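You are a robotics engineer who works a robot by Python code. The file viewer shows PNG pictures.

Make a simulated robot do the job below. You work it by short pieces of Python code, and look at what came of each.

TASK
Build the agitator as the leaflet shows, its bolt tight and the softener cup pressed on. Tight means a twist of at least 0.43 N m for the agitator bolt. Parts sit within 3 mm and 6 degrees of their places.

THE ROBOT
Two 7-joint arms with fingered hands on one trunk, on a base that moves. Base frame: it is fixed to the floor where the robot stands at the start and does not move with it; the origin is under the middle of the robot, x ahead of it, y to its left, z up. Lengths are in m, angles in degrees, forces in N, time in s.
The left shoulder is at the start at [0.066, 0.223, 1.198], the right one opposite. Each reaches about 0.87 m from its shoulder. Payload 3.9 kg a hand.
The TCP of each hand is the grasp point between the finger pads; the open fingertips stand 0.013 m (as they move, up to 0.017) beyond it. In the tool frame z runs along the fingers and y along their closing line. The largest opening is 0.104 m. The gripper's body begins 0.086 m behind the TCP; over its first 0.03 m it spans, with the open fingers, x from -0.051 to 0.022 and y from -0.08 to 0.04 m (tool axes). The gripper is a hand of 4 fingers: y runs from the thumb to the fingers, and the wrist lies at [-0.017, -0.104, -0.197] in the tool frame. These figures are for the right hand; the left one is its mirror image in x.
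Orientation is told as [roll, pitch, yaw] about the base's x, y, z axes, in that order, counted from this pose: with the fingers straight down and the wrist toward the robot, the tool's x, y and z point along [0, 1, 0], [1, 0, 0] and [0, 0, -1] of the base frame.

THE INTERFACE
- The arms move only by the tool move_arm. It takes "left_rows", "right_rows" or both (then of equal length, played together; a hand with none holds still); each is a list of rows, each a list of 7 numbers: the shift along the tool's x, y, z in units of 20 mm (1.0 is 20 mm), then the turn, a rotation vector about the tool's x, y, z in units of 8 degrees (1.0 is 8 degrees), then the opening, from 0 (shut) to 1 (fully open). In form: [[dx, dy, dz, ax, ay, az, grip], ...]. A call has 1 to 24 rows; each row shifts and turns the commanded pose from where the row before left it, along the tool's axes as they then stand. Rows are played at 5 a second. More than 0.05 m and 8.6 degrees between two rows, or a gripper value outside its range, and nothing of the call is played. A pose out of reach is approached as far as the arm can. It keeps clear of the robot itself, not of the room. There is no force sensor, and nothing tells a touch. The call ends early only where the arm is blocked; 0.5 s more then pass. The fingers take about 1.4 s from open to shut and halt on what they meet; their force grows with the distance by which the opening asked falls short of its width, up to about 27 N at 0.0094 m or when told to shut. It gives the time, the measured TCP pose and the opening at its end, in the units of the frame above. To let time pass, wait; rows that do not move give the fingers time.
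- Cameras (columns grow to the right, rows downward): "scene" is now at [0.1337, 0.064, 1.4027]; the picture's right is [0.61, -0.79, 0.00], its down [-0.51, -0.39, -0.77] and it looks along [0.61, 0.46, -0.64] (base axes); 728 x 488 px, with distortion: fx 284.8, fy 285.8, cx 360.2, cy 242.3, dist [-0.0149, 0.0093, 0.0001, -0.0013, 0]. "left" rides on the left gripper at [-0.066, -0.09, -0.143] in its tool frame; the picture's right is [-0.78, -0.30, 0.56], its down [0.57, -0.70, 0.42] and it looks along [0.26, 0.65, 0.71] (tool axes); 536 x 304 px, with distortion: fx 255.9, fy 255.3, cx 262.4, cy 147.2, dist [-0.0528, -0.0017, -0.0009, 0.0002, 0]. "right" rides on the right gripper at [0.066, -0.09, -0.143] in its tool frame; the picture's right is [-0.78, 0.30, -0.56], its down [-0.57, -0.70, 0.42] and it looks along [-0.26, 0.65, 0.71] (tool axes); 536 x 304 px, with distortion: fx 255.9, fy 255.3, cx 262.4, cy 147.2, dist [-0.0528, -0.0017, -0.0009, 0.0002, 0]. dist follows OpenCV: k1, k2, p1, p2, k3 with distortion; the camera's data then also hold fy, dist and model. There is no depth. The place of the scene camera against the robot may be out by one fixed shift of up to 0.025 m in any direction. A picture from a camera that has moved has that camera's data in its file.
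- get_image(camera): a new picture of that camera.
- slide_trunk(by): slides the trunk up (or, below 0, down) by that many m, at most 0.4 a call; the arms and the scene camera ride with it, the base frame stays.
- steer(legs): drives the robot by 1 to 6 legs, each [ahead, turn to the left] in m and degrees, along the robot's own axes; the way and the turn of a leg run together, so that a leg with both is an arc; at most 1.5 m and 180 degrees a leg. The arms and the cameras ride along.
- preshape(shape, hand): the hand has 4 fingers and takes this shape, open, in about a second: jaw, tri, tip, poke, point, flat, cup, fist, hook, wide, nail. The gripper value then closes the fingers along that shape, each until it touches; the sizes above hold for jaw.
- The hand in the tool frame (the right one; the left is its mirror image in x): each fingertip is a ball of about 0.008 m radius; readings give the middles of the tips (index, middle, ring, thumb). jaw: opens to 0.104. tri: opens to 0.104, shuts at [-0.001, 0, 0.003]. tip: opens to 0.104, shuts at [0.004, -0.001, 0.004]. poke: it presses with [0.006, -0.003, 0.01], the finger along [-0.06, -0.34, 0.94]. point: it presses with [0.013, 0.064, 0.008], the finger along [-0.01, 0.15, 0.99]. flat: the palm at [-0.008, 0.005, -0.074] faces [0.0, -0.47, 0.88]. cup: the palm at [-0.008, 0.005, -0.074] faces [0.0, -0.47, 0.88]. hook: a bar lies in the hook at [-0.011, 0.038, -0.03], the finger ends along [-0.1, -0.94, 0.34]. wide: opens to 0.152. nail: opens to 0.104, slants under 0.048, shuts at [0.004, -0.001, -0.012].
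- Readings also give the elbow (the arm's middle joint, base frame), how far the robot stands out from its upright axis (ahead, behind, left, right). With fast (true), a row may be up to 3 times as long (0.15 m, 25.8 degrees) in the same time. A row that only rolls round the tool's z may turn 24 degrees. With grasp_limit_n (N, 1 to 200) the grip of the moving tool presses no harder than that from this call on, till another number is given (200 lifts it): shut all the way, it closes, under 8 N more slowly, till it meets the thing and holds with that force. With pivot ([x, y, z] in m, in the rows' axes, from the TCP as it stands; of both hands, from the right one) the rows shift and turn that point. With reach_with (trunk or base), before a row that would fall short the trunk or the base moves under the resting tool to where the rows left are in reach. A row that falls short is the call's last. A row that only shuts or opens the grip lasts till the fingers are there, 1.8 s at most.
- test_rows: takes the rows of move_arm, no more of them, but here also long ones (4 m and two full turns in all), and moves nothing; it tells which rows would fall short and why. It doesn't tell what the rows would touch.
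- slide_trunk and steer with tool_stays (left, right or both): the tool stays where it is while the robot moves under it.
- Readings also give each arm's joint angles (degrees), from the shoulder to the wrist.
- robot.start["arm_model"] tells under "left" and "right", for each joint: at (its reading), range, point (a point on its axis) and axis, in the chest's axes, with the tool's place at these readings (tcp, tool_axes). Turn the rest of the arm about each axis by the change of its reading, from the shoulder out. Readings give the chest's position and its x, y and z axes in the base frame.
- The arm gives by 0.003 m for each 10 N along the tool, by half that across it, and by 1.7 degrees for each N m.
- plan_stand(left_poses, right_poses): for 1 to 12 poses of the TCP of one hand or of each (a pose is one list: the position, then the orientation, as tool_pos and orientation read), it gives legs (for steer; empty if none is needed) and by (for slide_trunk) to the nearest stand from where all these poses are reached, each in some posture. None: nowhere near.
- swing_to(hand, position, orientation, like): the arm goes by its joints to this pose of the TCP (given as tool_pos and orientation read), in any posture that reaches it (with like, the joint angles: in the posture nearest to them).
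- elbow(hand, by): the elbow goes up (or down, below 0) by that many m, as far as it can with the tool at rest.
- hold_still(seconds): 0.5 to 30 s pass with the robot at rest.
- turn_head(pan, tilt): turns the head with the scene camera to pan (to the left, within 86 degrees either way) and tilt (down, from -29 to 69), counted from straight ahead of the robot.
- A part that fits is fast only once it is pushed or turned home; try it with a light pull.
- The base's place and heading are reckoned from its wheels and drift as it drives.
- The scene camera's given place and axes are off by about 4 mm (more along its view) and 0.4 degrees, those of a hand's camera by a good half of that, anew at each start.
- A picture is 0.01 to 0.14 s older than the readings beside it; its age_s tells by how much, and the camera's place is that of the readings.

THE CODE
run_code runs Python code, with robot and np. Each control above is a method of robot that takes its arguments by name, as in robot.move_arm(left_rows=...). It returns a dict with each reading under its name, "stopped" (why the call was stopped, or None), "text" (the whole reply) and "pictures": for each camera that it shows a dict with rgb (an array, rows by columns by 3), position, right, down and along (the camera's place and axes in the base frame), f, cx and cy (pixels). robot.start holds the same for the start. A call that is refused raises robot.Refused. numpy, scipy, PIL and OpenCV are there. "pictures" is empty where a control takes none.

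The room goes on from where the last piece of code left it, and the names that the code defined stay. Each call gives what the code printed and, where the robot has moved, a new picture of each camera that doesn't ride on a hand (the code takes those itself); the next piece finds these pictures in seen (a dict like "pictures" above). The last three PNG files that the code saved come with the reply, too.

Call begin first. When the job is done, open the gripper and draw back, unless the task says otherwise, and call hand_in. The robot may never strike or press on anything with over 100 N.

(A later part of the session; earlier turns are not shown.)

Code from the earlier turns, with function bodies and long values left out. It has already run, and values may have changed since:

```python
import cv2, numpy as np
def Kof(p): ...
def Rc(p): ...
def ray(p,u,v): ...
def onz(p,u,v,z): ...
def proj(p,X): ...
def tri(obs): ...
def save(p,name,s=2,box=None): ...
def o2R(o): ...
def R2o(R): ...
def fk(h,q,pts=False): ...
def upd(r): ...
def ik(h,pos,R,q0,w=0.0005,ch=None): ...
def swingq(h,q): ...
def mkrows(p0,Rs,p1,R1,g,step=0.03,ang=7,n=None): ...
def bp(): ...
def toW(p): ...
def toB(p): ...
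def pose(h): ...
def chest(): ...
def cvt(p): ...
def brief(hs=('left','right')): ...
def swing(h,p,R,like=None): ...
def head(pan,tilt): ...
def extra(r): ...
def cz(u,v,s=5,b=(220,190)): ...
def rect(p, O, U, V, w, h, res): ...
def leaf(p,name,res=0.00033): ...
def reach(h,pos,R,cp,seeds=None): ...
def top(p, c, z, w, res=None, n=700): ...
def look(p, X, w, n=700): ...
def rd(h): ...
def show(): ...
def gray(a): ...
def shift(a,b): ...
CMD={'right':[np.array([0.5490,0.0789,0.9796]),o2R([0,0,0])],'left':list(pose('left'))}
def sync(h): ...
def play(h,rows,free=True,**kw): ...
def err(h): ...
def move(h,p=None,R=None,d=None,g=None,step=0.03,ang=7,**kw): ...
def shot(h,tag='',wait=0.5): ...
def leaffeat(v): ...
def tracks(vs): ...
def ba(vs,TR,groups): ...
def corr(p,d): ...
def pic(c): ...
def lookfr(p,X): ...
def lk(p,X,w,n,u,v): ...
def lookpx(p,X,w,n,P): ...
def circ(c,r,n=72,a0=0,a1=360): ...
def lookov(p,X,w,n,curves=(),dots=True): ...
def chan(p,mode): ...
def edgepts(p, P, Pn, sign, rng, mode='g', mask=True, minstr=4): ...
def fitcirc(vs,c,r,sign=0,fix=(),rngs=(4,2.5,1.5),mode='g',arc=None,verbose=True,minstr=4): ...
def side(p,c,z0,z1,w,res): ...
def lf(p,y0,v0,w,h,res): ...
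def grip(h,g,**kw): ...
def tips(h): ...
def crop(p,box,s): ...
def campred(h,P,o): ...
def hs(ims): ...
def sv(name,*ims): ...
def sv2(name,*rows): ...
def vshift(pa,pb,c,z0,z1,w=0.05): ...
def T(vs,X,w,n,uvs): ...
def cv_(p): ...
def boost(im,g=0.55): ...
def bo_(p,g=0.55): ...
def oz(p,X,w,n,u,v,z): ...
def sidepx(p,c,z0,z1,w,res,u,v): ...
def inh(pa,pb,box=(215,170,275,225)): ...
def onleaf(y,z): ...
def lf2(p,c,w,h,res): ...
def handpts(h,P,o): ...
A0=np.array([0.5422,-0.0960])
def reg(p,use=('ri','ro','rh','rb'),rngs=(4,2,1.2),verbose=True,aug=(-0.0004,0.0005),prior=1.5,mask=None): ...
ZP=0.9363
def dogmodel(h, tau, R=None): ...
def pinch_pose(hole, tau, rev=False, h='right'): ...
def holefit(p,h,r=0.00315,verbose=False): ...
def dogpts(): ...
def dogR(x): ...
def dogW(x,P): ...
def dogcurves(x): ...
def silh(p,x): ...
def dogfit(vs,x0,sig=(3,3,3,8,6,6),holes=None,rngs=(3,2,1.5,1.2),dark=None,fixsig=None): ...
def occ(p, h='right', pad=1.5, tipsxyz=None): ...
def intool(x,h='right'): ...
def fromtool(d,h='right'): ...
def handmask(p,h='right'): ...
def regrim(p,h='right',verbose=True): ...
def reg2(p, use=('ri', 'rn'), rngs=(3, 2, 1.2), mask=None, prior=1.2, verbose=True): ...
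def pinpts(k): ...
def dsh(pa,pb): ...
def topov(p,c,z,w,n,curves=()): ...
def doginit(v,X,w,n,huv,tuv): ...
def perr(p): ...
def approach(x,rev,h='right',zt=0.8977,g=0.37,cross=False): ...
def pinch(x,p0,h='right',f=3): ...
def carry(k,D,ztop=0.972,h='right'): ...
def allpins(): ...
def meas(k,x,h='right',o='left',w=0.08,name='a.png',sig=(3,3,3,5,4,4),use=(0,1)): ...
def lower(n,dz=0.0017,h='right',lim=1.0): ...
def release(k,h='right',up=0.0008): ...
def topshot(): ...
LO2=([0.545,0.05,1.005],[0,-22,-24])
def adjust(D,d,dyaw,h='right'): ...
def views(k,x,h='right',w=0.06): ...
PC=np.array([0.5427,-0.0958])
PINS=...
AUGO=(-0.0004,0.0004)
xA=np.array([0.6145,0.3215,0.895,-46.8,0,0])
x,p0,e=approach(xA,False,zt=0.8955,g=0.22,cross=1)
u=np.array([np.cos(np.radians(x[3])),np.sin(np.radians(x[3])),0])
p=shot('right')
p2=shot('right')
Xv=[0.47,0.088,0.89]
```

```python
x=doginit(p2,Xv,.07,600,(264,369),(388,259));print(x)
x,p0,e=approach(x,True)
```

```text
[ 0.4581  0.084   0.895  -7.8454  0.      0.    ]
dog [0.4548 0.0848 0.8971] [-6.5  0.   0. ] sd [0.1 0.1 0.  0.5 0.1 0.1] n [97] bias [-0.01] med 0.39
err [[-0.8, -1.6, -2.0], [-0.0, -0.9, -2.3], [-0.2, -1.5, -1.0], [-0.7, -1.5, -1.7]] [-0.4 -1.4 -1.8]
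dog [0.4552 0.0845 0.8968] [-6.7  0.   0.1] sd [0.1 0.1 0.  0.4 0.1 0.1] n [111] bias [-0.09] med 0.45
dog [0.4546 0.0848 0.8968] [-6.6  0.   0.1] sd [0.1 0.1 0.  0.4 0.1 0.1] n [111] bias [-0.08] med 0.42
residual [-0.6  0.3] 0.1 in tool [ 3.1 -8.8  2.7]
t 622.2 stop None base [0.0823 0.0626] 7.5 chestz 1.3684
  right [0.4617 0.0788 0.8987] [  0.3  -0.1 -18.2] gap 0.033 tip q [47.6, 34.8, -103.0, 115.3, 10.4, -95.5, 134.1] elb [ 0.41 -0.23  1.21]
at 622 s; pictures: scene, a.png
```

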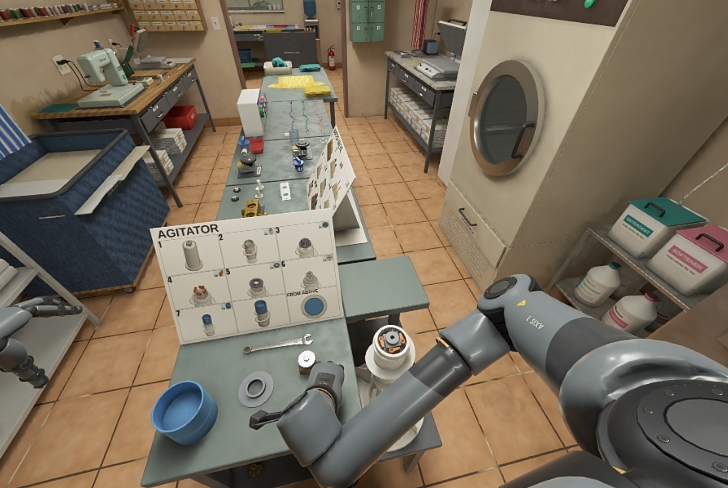

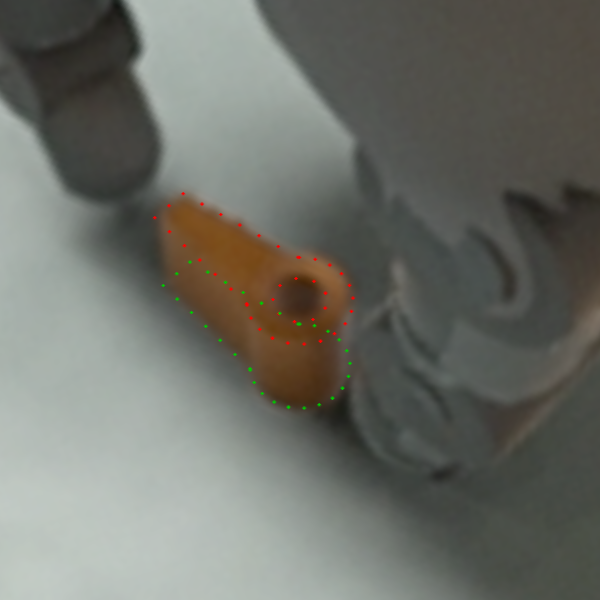

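```python
move('right',d=CMD['right'][1]@[0.0002,-0.0013,0.0004])
xh,DH=pinch(x,p0)
```

```text
0.0243 [[8.4, 17.0, 3.7], [-0.1, -20.7, 2.0]]
0.0243 [[8.4, 17.0, 3.7], [-0.1, -20.7, 2.0]]
dog [0.4543 0.0849 0.9088] [-10.8   2.5   4.8] sd [0.1 0.2 0.  0.5 1.6 1. ] n [75] bias [0.03] med 0.39
in tool [ 2.9 -7.9  2.3]
at 627 s; pictures: scene, a.png
```

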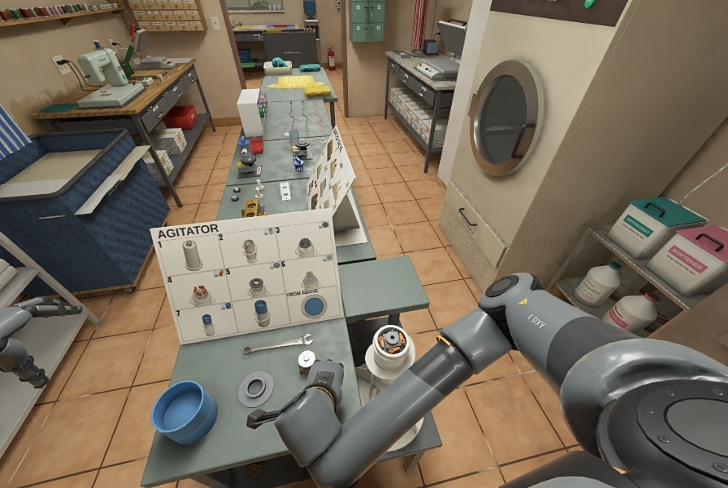

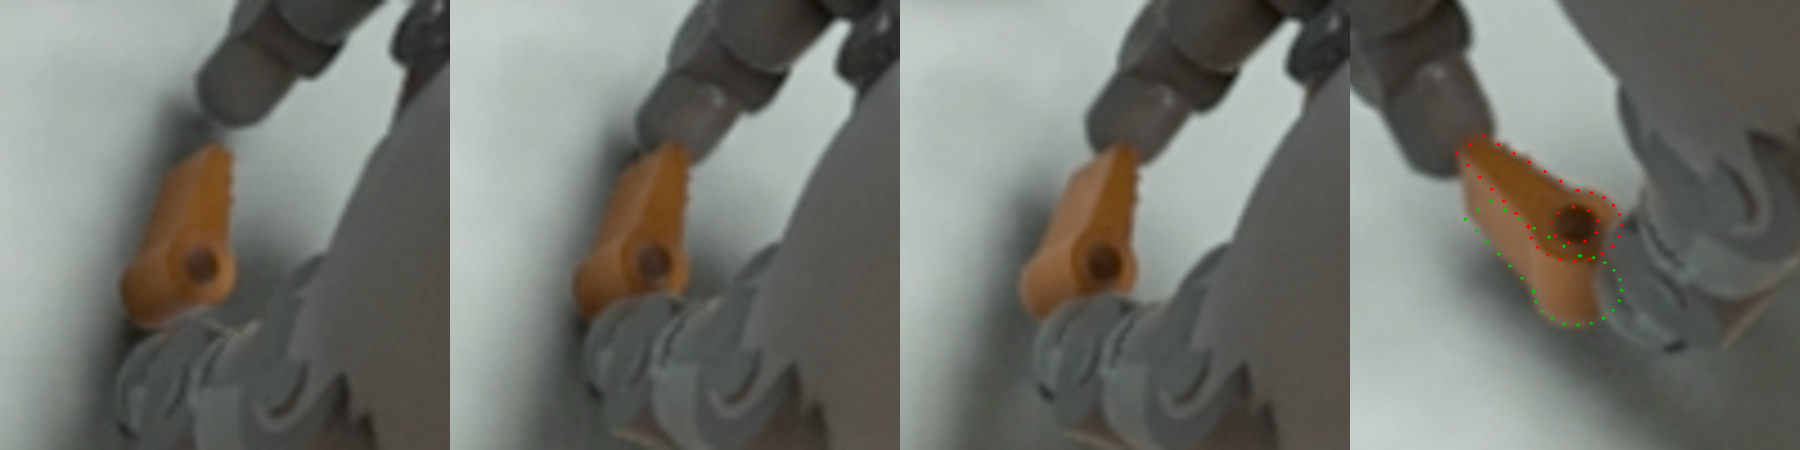

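```python
carry('far',DH,0.966)
move('left',[0.56,0.25,1.08],[0,-22,-24]);move('left',[0.555,0.055,1.005],LO2[1])
x=fromtool(DH);x[4:]=0
vs,Xv=views('far',x,w=0.09)
```

```text
82.11489075151559 (array([ 0.6, -0.3, -2.5]), array([ 0.07, -0.21,  0.28])) 0.0226
t 633.1 stop None base [0.0823 0.0626] 7.5 chestz 1.3654
  right [ 0.5717 -0.0964  0.9658] [-0.2 -0.1 82.4] gap 0.0226 tip q [88.5, 74.5, -138.2, 105.6, 6.0, 19.4, 55.9] elb [ 0.4  -0.35  1.43]
reg right [-0.93  0.09 -1.48  0.69] [56, 19] 0.31
reg left [ 1.9  -0.58 -0.11  0.65] [58, 26] 0.21
at 638 s; pictures: scene, a.png
```

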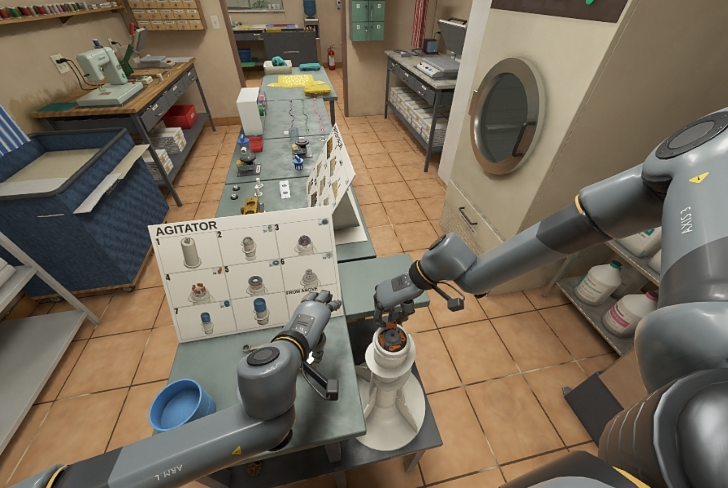

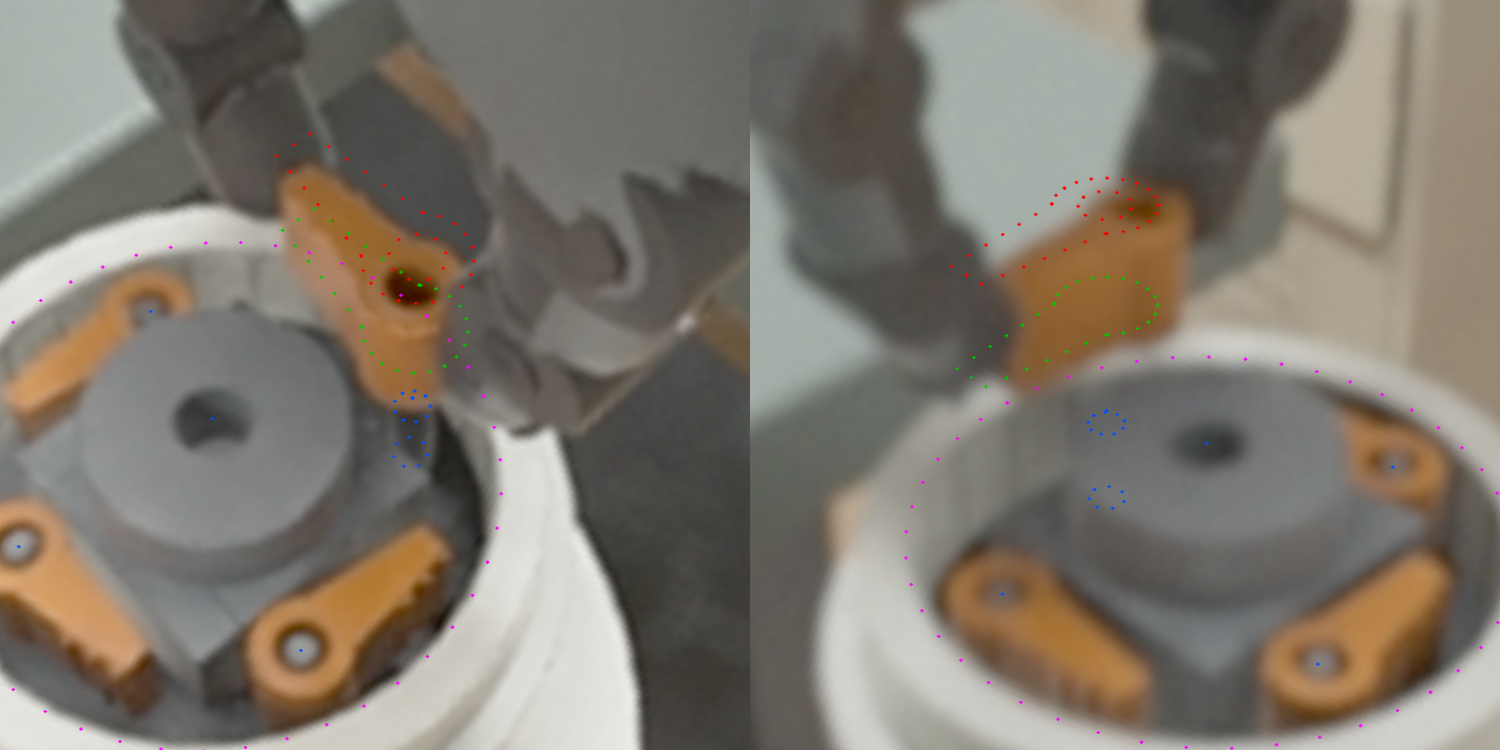

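```python
X,e=tri([lk(vs[0],Xv,.09,750,411,287),lk(vs[1],Xv,.09,750,389,208)]);print(X,e,(X[:2]-PINS['far'])*1e3)
for v in vs: occ(v)
x=dogfit(vs,np.r_[X,90,0,0],sig=(.15,.15,.15,3,4,4),holes=[True,False]);bot=dogW(x,np.array([[0,0,-0.0145]]))[0];print((bot-np.r_[PINS['far'],ZP])*1e3)
sv('b.png',*[lookov(bo_(v,.6),X-[0,-0.008,.007],0.05,700,dogcurves(x)) for v in vs])
```

```text
[ 0.564  -0.106   0.9659] [0.0, 0.0] [-3.1544 -2.5035]
dog [ 0.5643 -0.1057  0.9655] [87.7  1.4  3.1] sd [0.1 0.1 0.2 0.4 0.9 0.6] n [79, 54] bias [ 0.08 -0.2 ] med 0.44
[-3.2329 -2.9246 14.6882]
at 638 s; pictures: b.png
```

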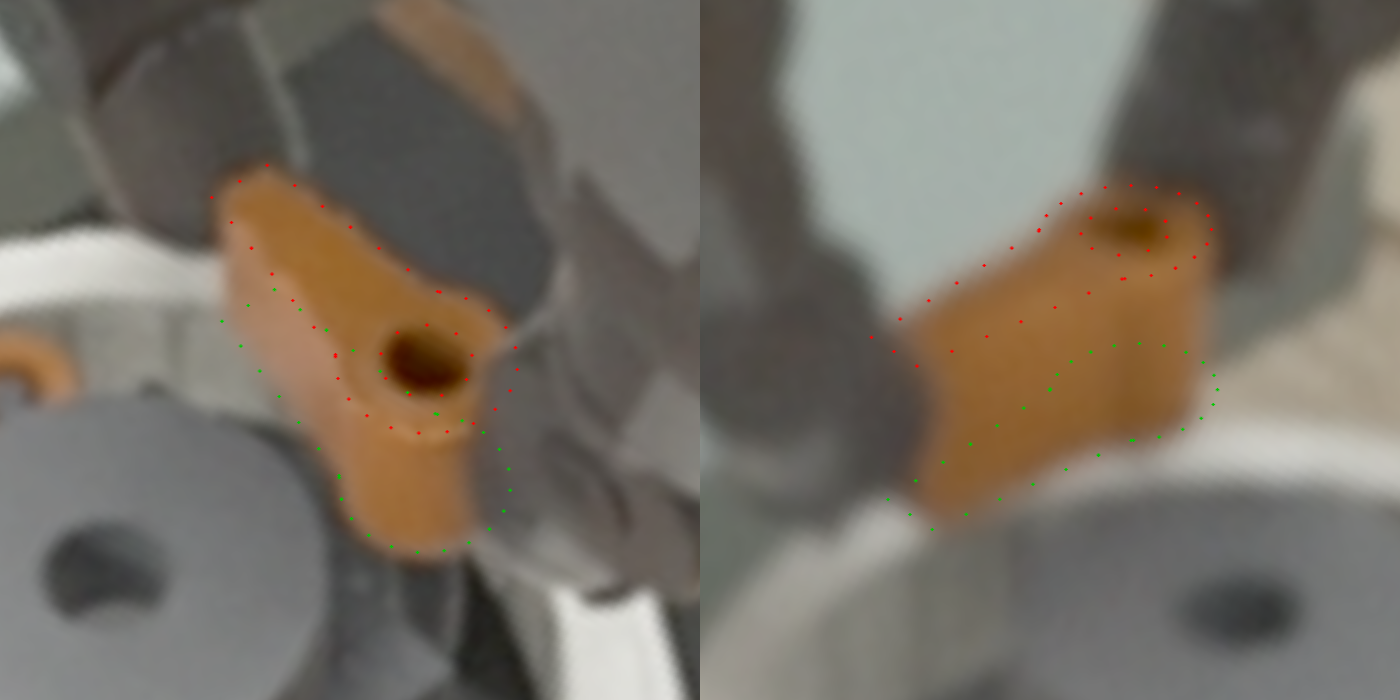

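```python
adjust(DH,[0.003,0.0026,0],1.5);move('right',d=[0,0,-0.0115],step=0.005)
x=np.r_[PINS['far'],0.954,89,1,2]
vs,Xv=views('far',x)
```

```text
reg right [-2.35  0.88 -2.08  0.75] [46, 17] 0.2
reg left [ 2.2  -0.75 -0.42  0.72] [50, 9] 0.25
at 640 s; pictures: scene, a.png
```

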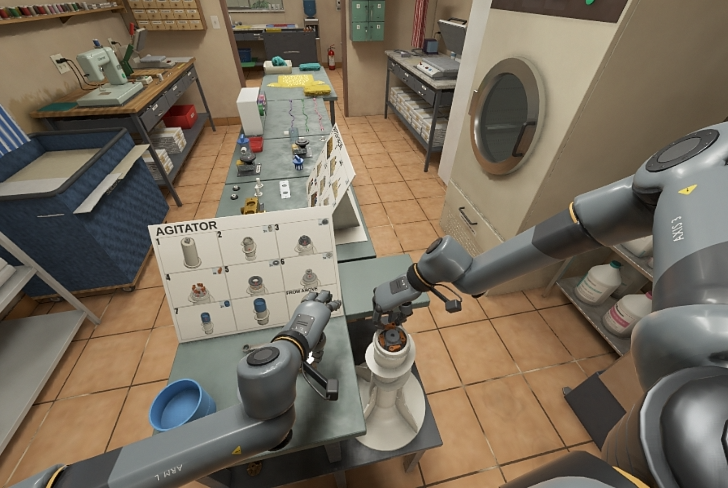

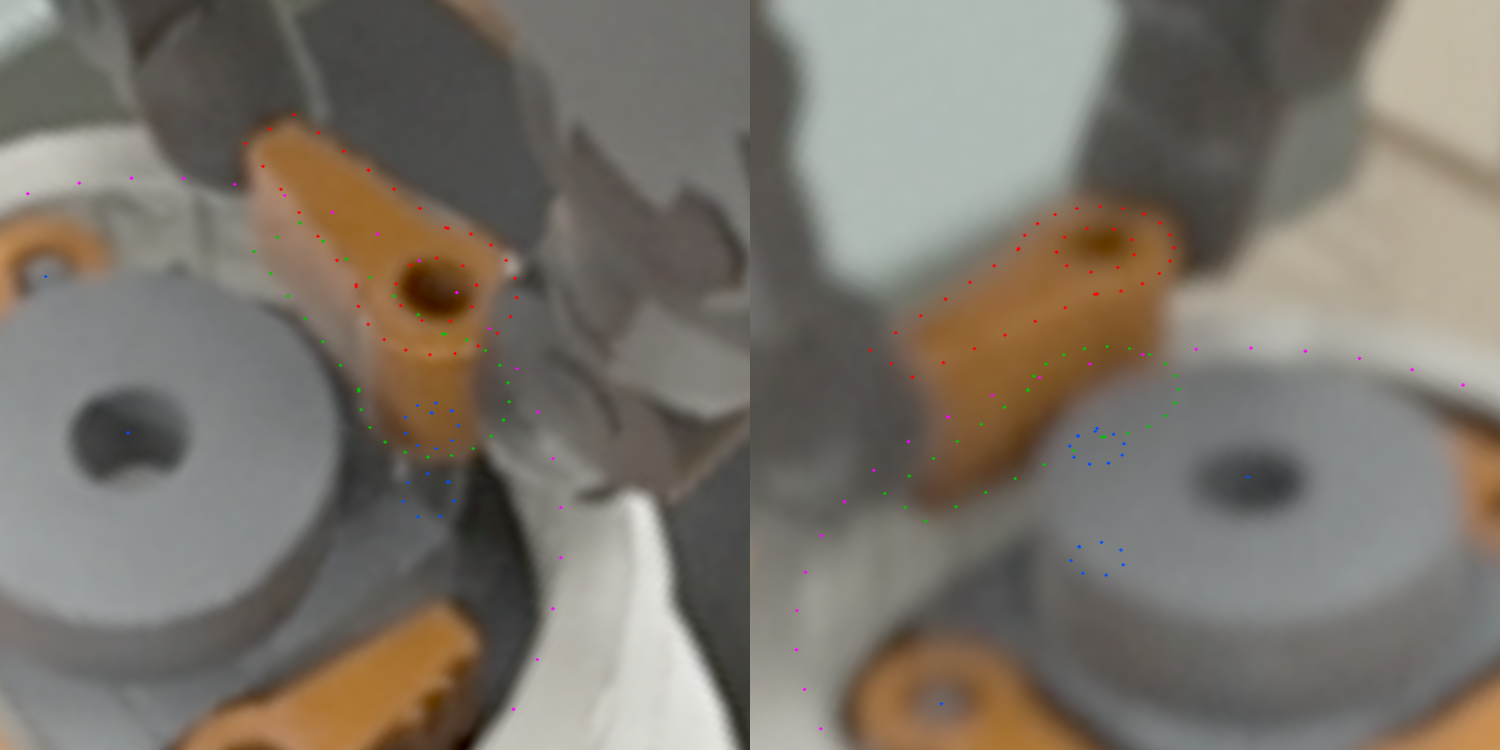

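```python
print(CMD['right'][0])
move('right',d=[-0.0002,0.0003,0])
seq=lower(4,0.0016)
vs,Xv=views('far',np.r_[PINS['far'],0.9475,89,1,2])
```

```text
[ 0.5739 -0.0934  0.9568]
0.9552 [ 0.8 -2.4 -1.4] [0.13 0.07] [ 0.1 -1.9 -2.9]
0.9536 [ 1.7 -0.8 -1.5] [ 0.2  -0.02] [ 0.4 -1.1 -3.2]
0.952 [ 0.3 -0.9 -1.7] [0.49 0.03] [-0.3 -1.  -2.9]
0.9504 [ 0.5 -1.8 -0.9] [0.47 0.09] [-0.1 -1.2 -1.9]
reg right [-1.04  1.28 -0.73  0.74] [42, 18] 0.22
reg left [ 2.12 -0.75 -0.45  0.74] [45, 9] 0.21
at 646 s; pictures: scene, b.png, a.png
```

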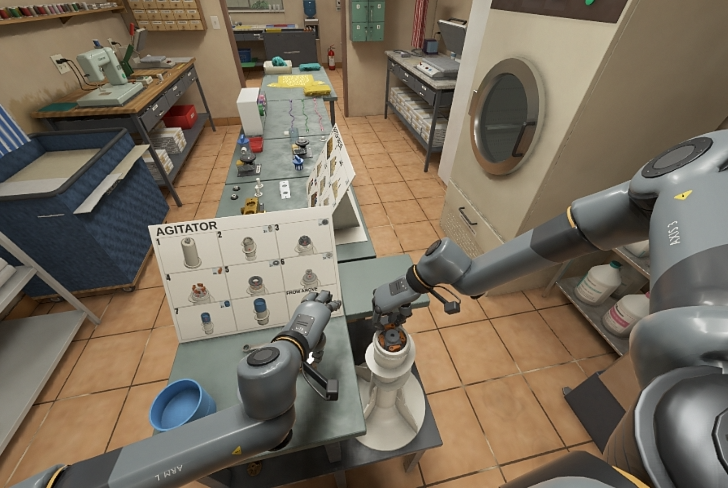

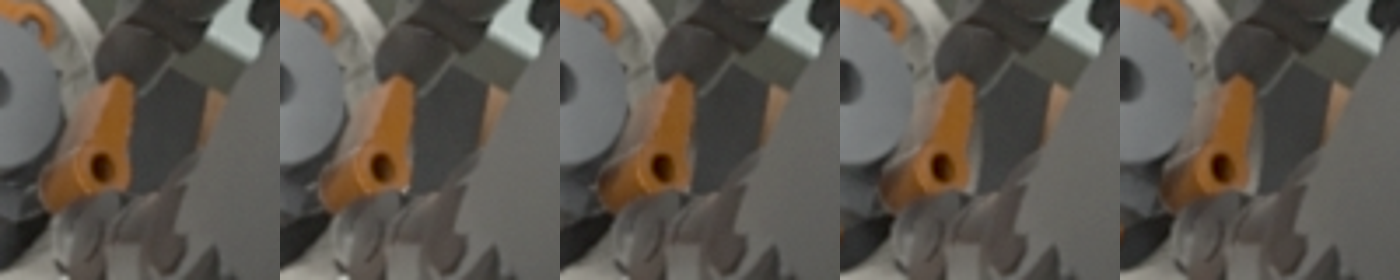

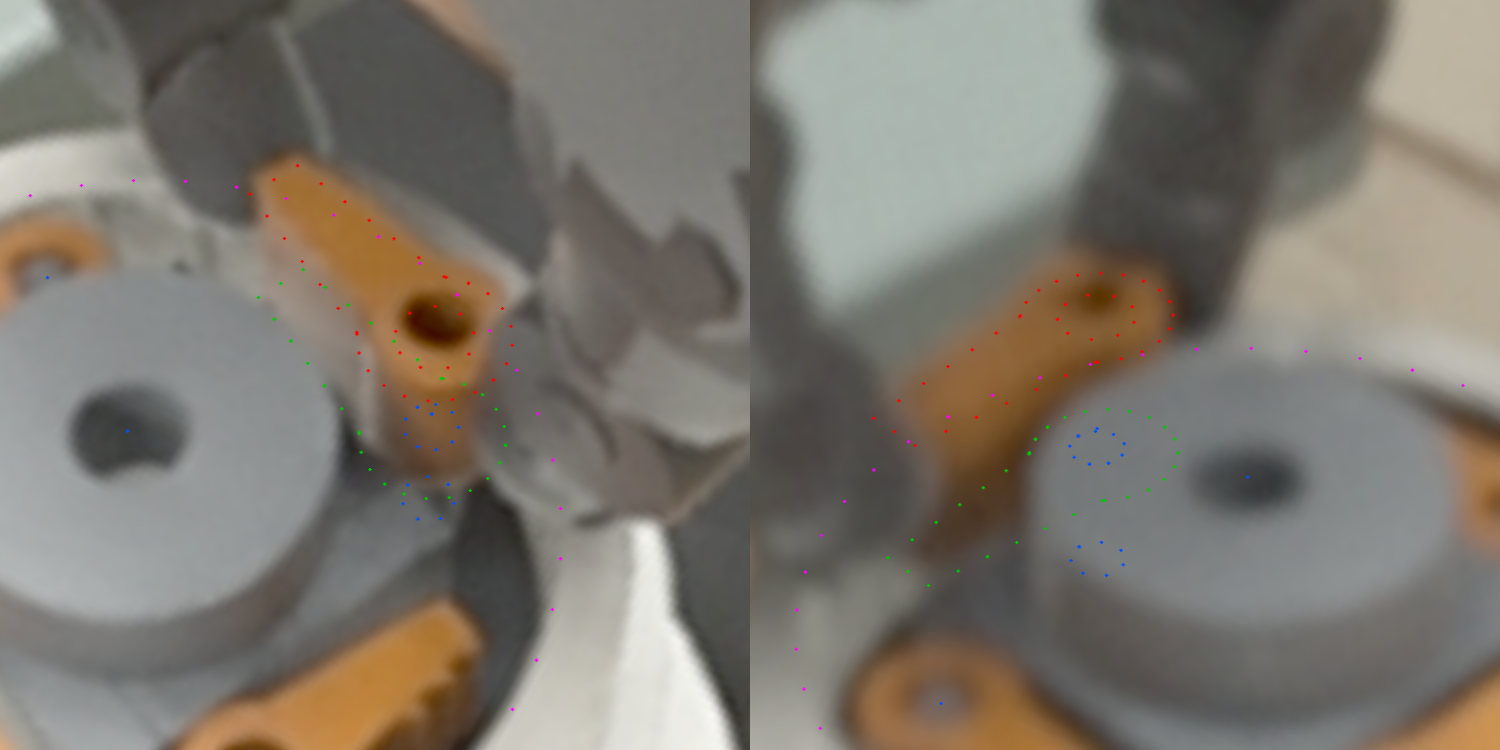

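```python
seq=lower(1,0.0015)
vs,Xv=views('far',np.r_[PINS['far'],0.9485,89,1,2])
```

```text
0.9489 [ 0.5 -1.3  0.3] [0.03 0.41] [-0.1 -0.7 -0.5]
reg right [-1.03  1.24 -0.69  0.74] [44, 18] 0.22
reg left [ 1.56 -1.25 -1.22  0.75] [45, 9] 0.21
at 648 s; pictures: scene, b.png, a.png
```

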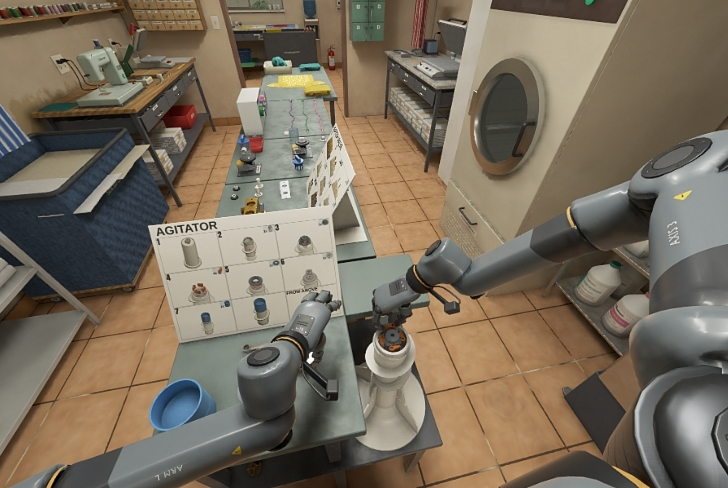

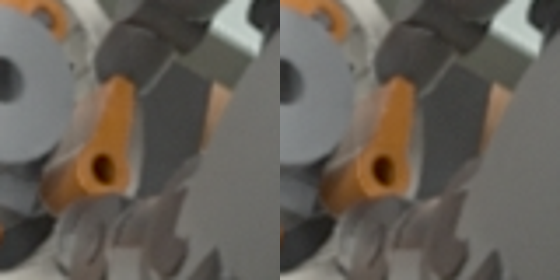

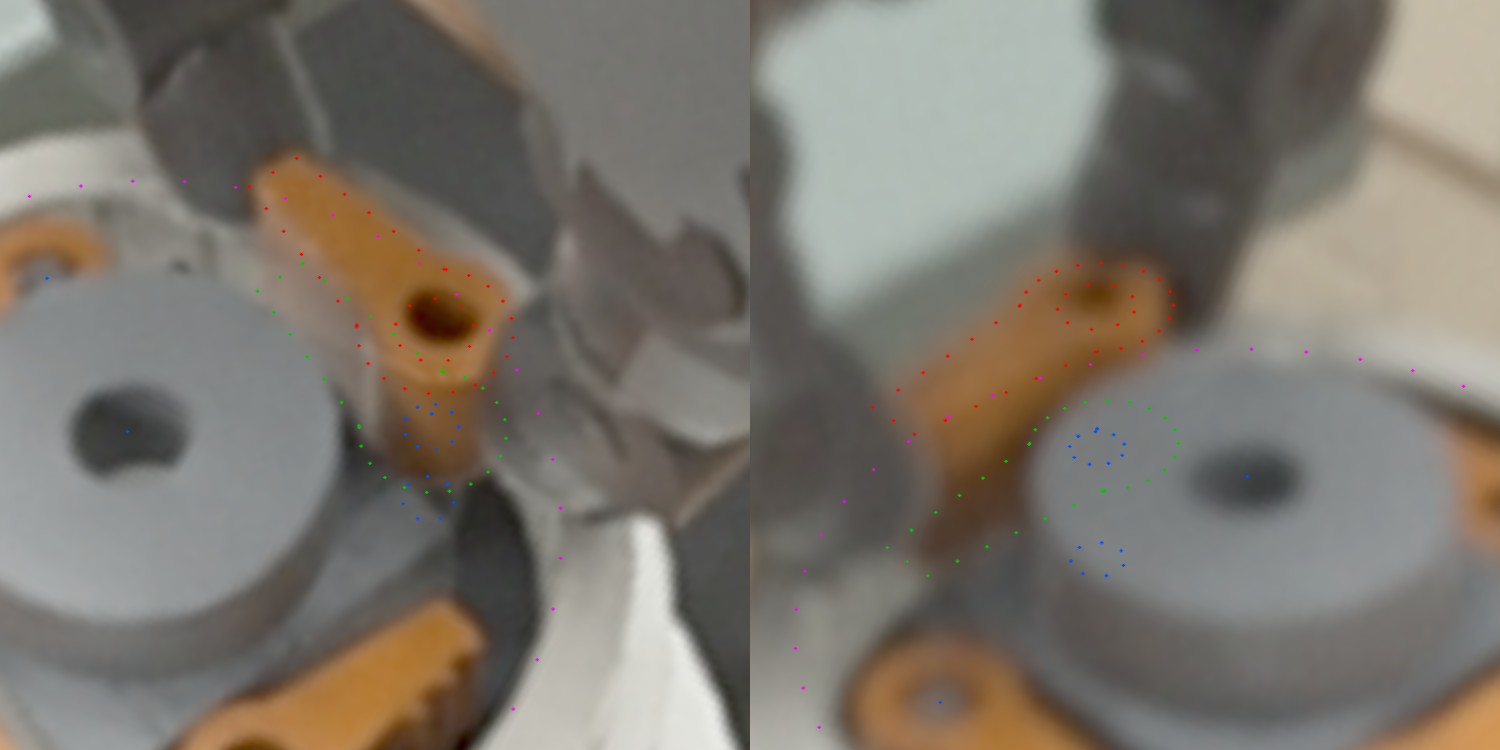

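```python
move('right',d=[-0.0002,0,0.0017]);vs,Xv=views('far',np.r_[PINS['far'],0.9485,89,1,2])
a,b=release('far',up=0.0)
sv('b.png',lookov(bo_(a,.6),[*PINS['far'],0.94],0.08,700),lookov(bo_(b,.6),[*PINS['far'],0.94],0.08,700))
```

```text
reg right [-1.03  1.28 -0.74  0.74] [43, 18] 0.19
reg left [ 1.73 -1.48 -1.48  0.79] [45, 9] 0.3
at 652 s; pictures: scene, a.png, b.png
```

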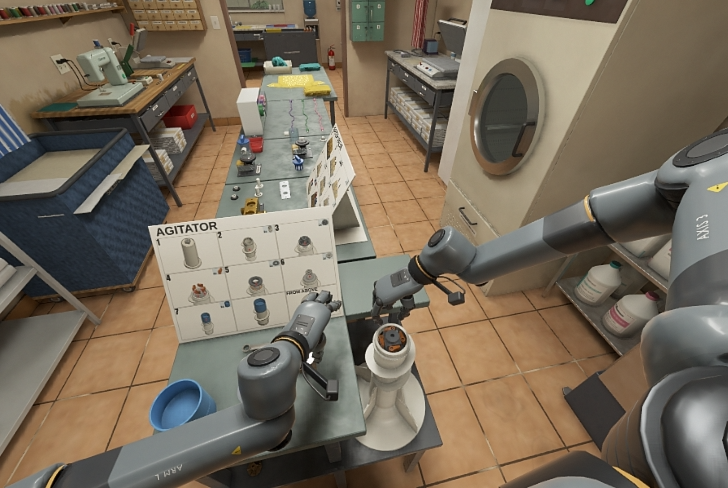

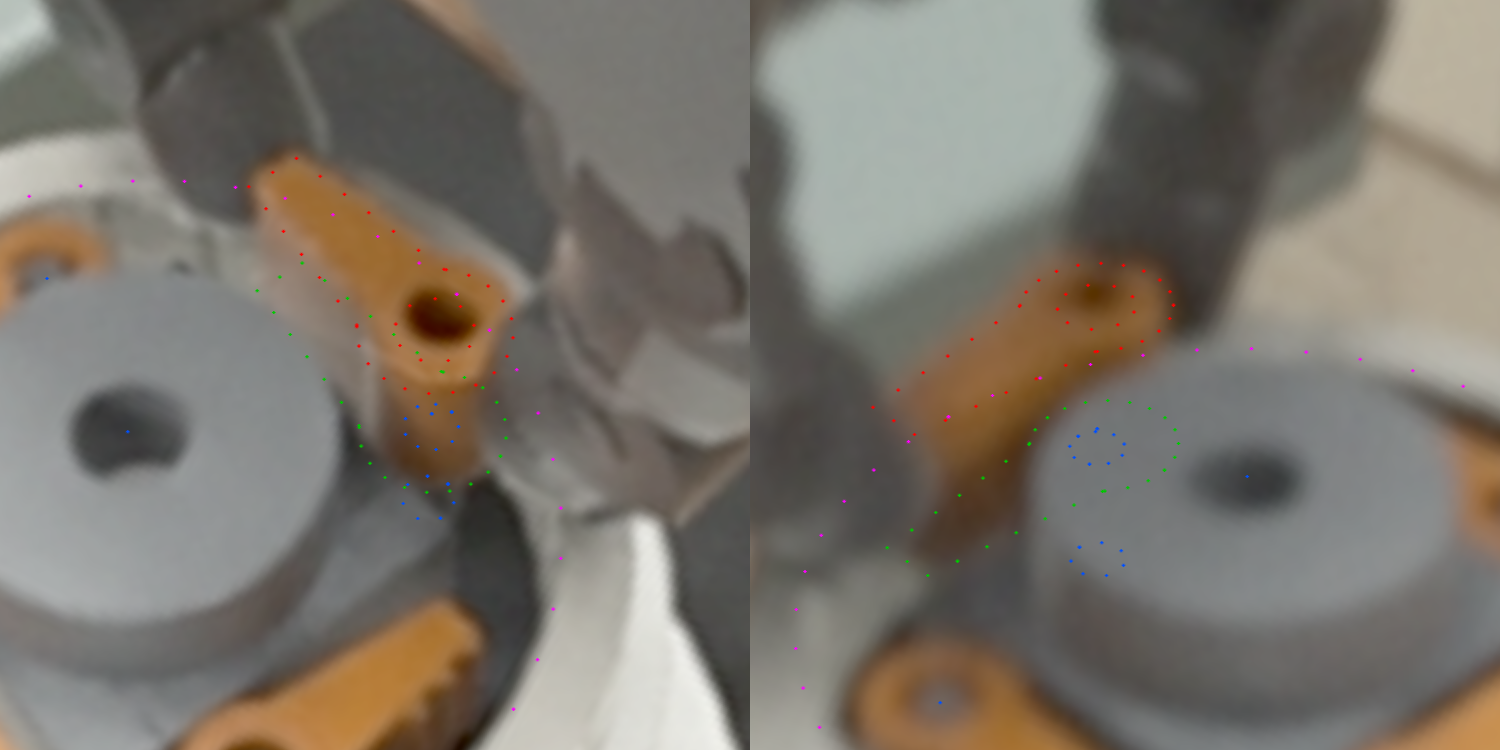

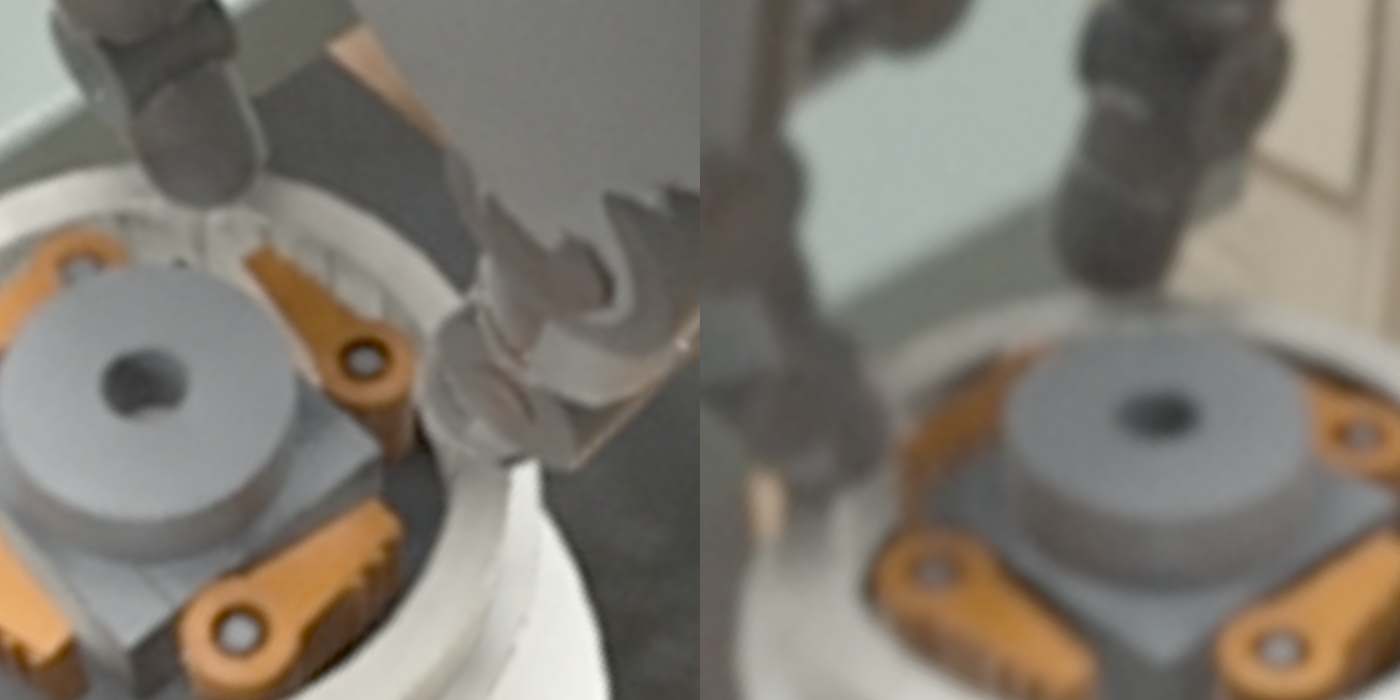

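```python
move('left',[0.56,0.25,1.08]);move('left',[0.56,0.52,1.10],[0,-15,0])
move('right',[*CMD['right'][0][:2],0.98]);move('right',[0.605,-0.17,0.965],[0,0,0]);t=reg(shot('right','top'),aug=AUGO)
im=top(t,A0,0.9362,0.08,n=1000);sv('a.png',im)
move('right',[0.58,-0.175,0.965],[0,0,45]);t2=reg(shot('right','top'),aug=AUGO);sv('b.png',top(t2,A0,0.9362,0.08,n=1000))
```

```text
reg [-0.18  0.43  0.06 -0.05 -0.05] along -0.06 res [('ri', 67, 0.08), ('ro', 25, -1.15), ('rh', 36, -0.11), ('rb', 24, -0.5)]
reg [-0.3   1.19 -2.39  0.14  0.69] along 2.4 res [('ri', 72, 0.49), ('ro', 36, -0.26), ('rh', 36, -0.11), ('rb', 24, 0.1)]
at 663 s; pictures: scene, a.png, b.png
```

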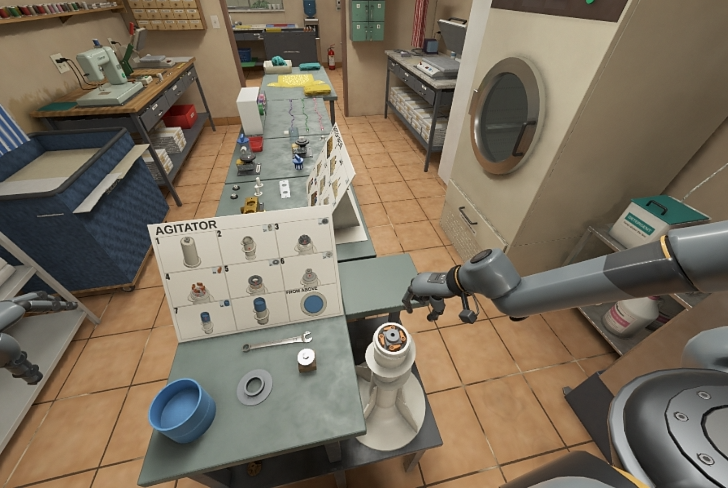

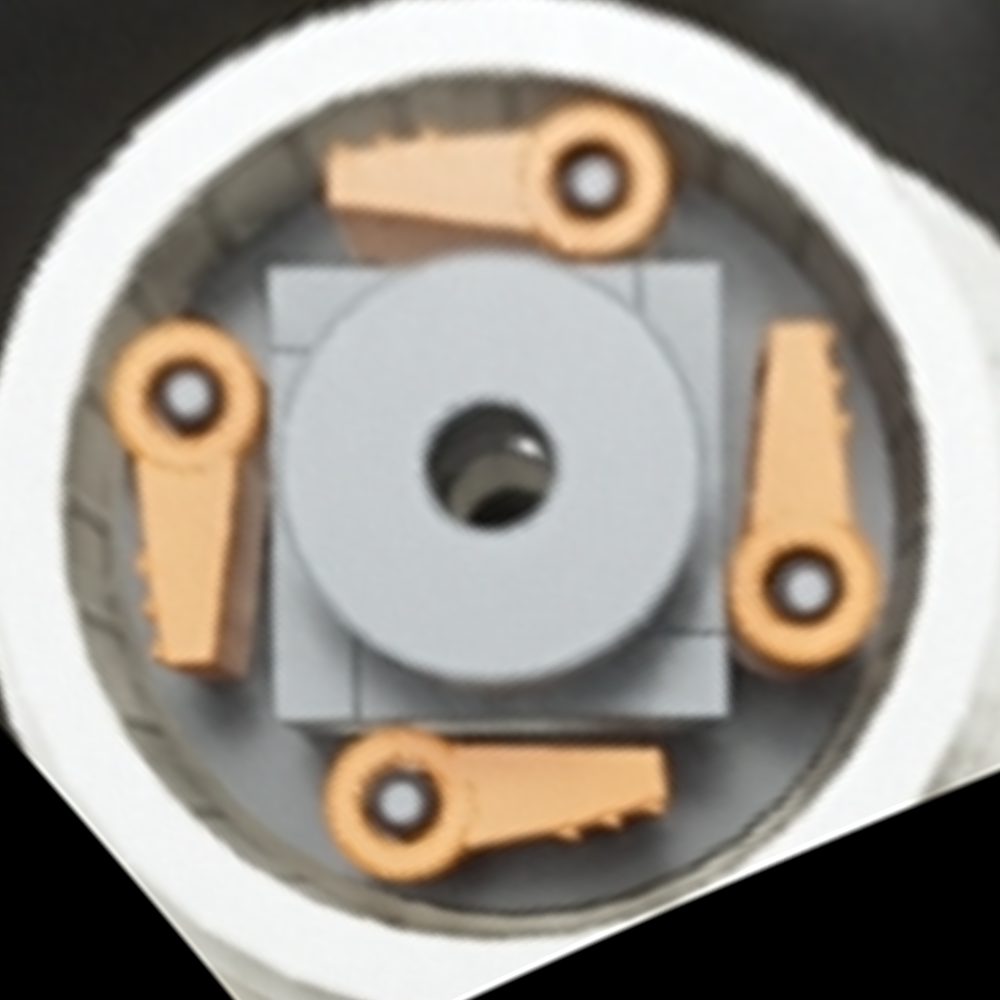

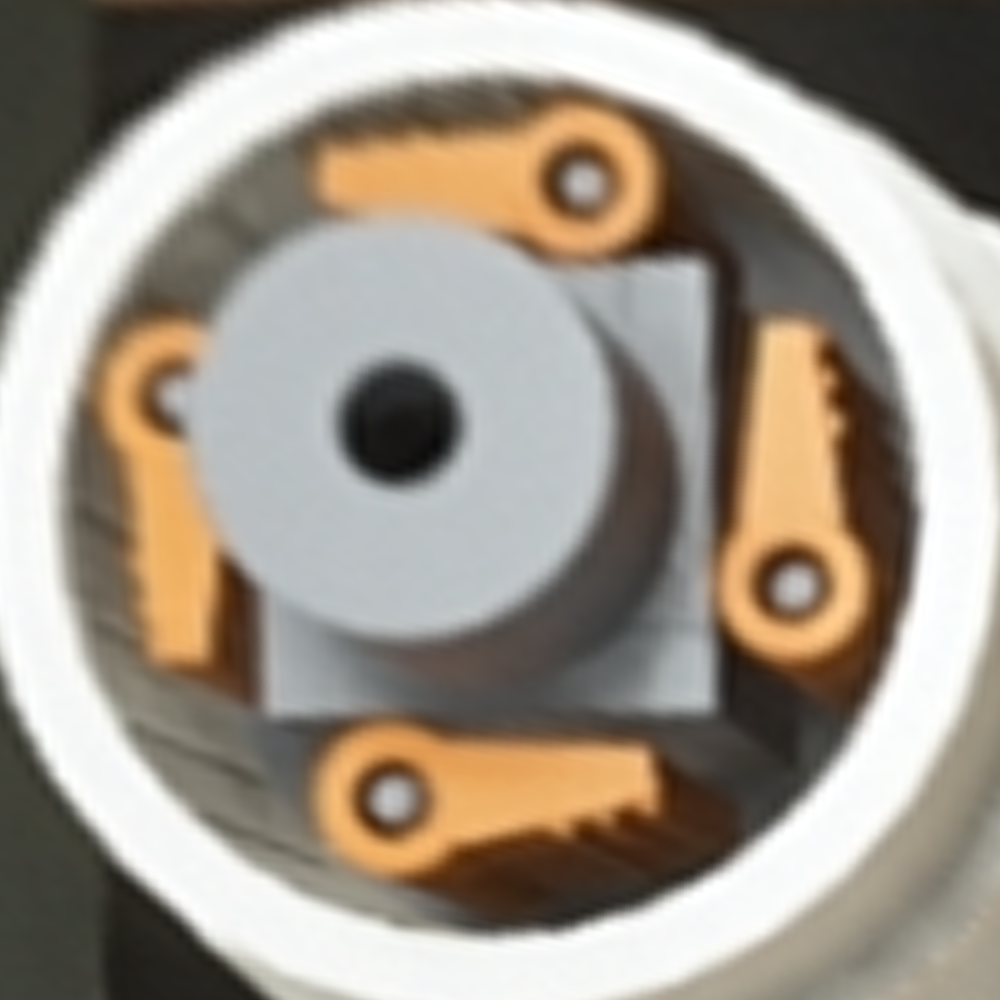

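```python
move('right',[0.56,-0.13,0.985],[0,0,85],g=0.75);upd(robot.hold_still(seconds=0.7));print(tips('right')[[0,3]]*1e3)
R85=o2R([0,0,85]);nail=np.array([0.0003,tips('right')[3][1]-0.004,0.0122])
tg=np.array([0.5190,-0.1035,0.9362])-R85@nail;print(tg)
move('right',[*tg[:2],0.985]);move('right',[*tg[:2],0.956],step=0.006)
move('left',[0.56,0.25,1.08],[0,-22,-24]);move('left',[0.50,0.08,1.0],LO2[1])
a=shot('right');b=shot('left');print(perr(a)*1e3)
vs=[reg2(a),reg2(b)];Xv=[0.519,-0.1,0.94]
tp=np.array([[0.519,-0.1035,0.9362],[0.519,-0.1035,0.944]])
sv('a.png',*[lookov(bo_(v,.6),Xv,0.08,700,[tp,allpins()]) for v in vs])
```

```text
[[ 10.7  45.    5.1]
 [ -0.3 -48.1   2.7]]
[ 0.5238 -0.0516  0.9484]
[ 1.0594 -0.7602 -1.2871]
reg right [-1.33  0.2  -1.69  0.67] [31, 10] 0.33
reg left [-0.69 -0.03 -0.26  0.56] [52, 27] 0.53
at 674 s; pictures: scene, a.png
```

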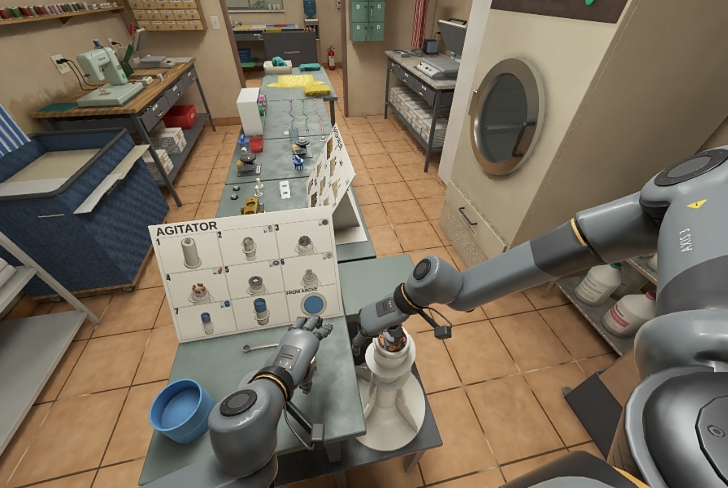

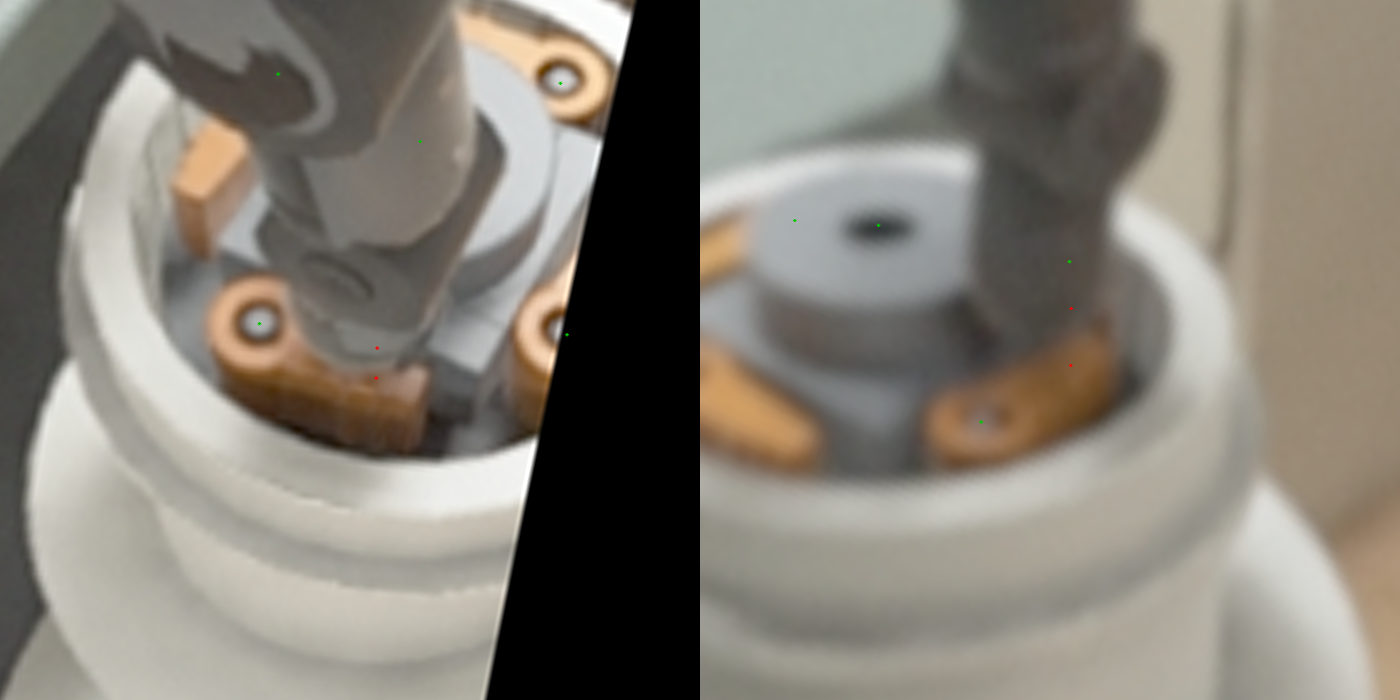

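```python
def camoff(p): 
    c=cv_(p);q=reg2(c,verbose=False,prior=2);return (q['position']-c['position'])*1e3
for z in(0.953,0.9515,0.9505,0.9495):
    move('right',[*CMD['right'][0][:2],z]);a=shot('right');print(z,camoff(a).round(1))
b=shot('left');sv('a.png',*[lookov(bo_(reg2(v),.6),Xv,0.06,700,[allpins()]) for v in (a,b)])
```

```text
0.953 [-0.1 -1.2 -1.8]
0.9515 [-0.4 -0.7 -1.7]
0.9505 [-0.6 -0.8 -1.6]
0.9495 [-0.7 -1.  -1.4]
reg right [-0.15  0.93 -0.68  0.8 ] [24, 8] 0.32
reg left [-0.39 -0.32 -0.48  0.61] [45, 20] 0.63
at 679 s; pictures: scene, a.png
```

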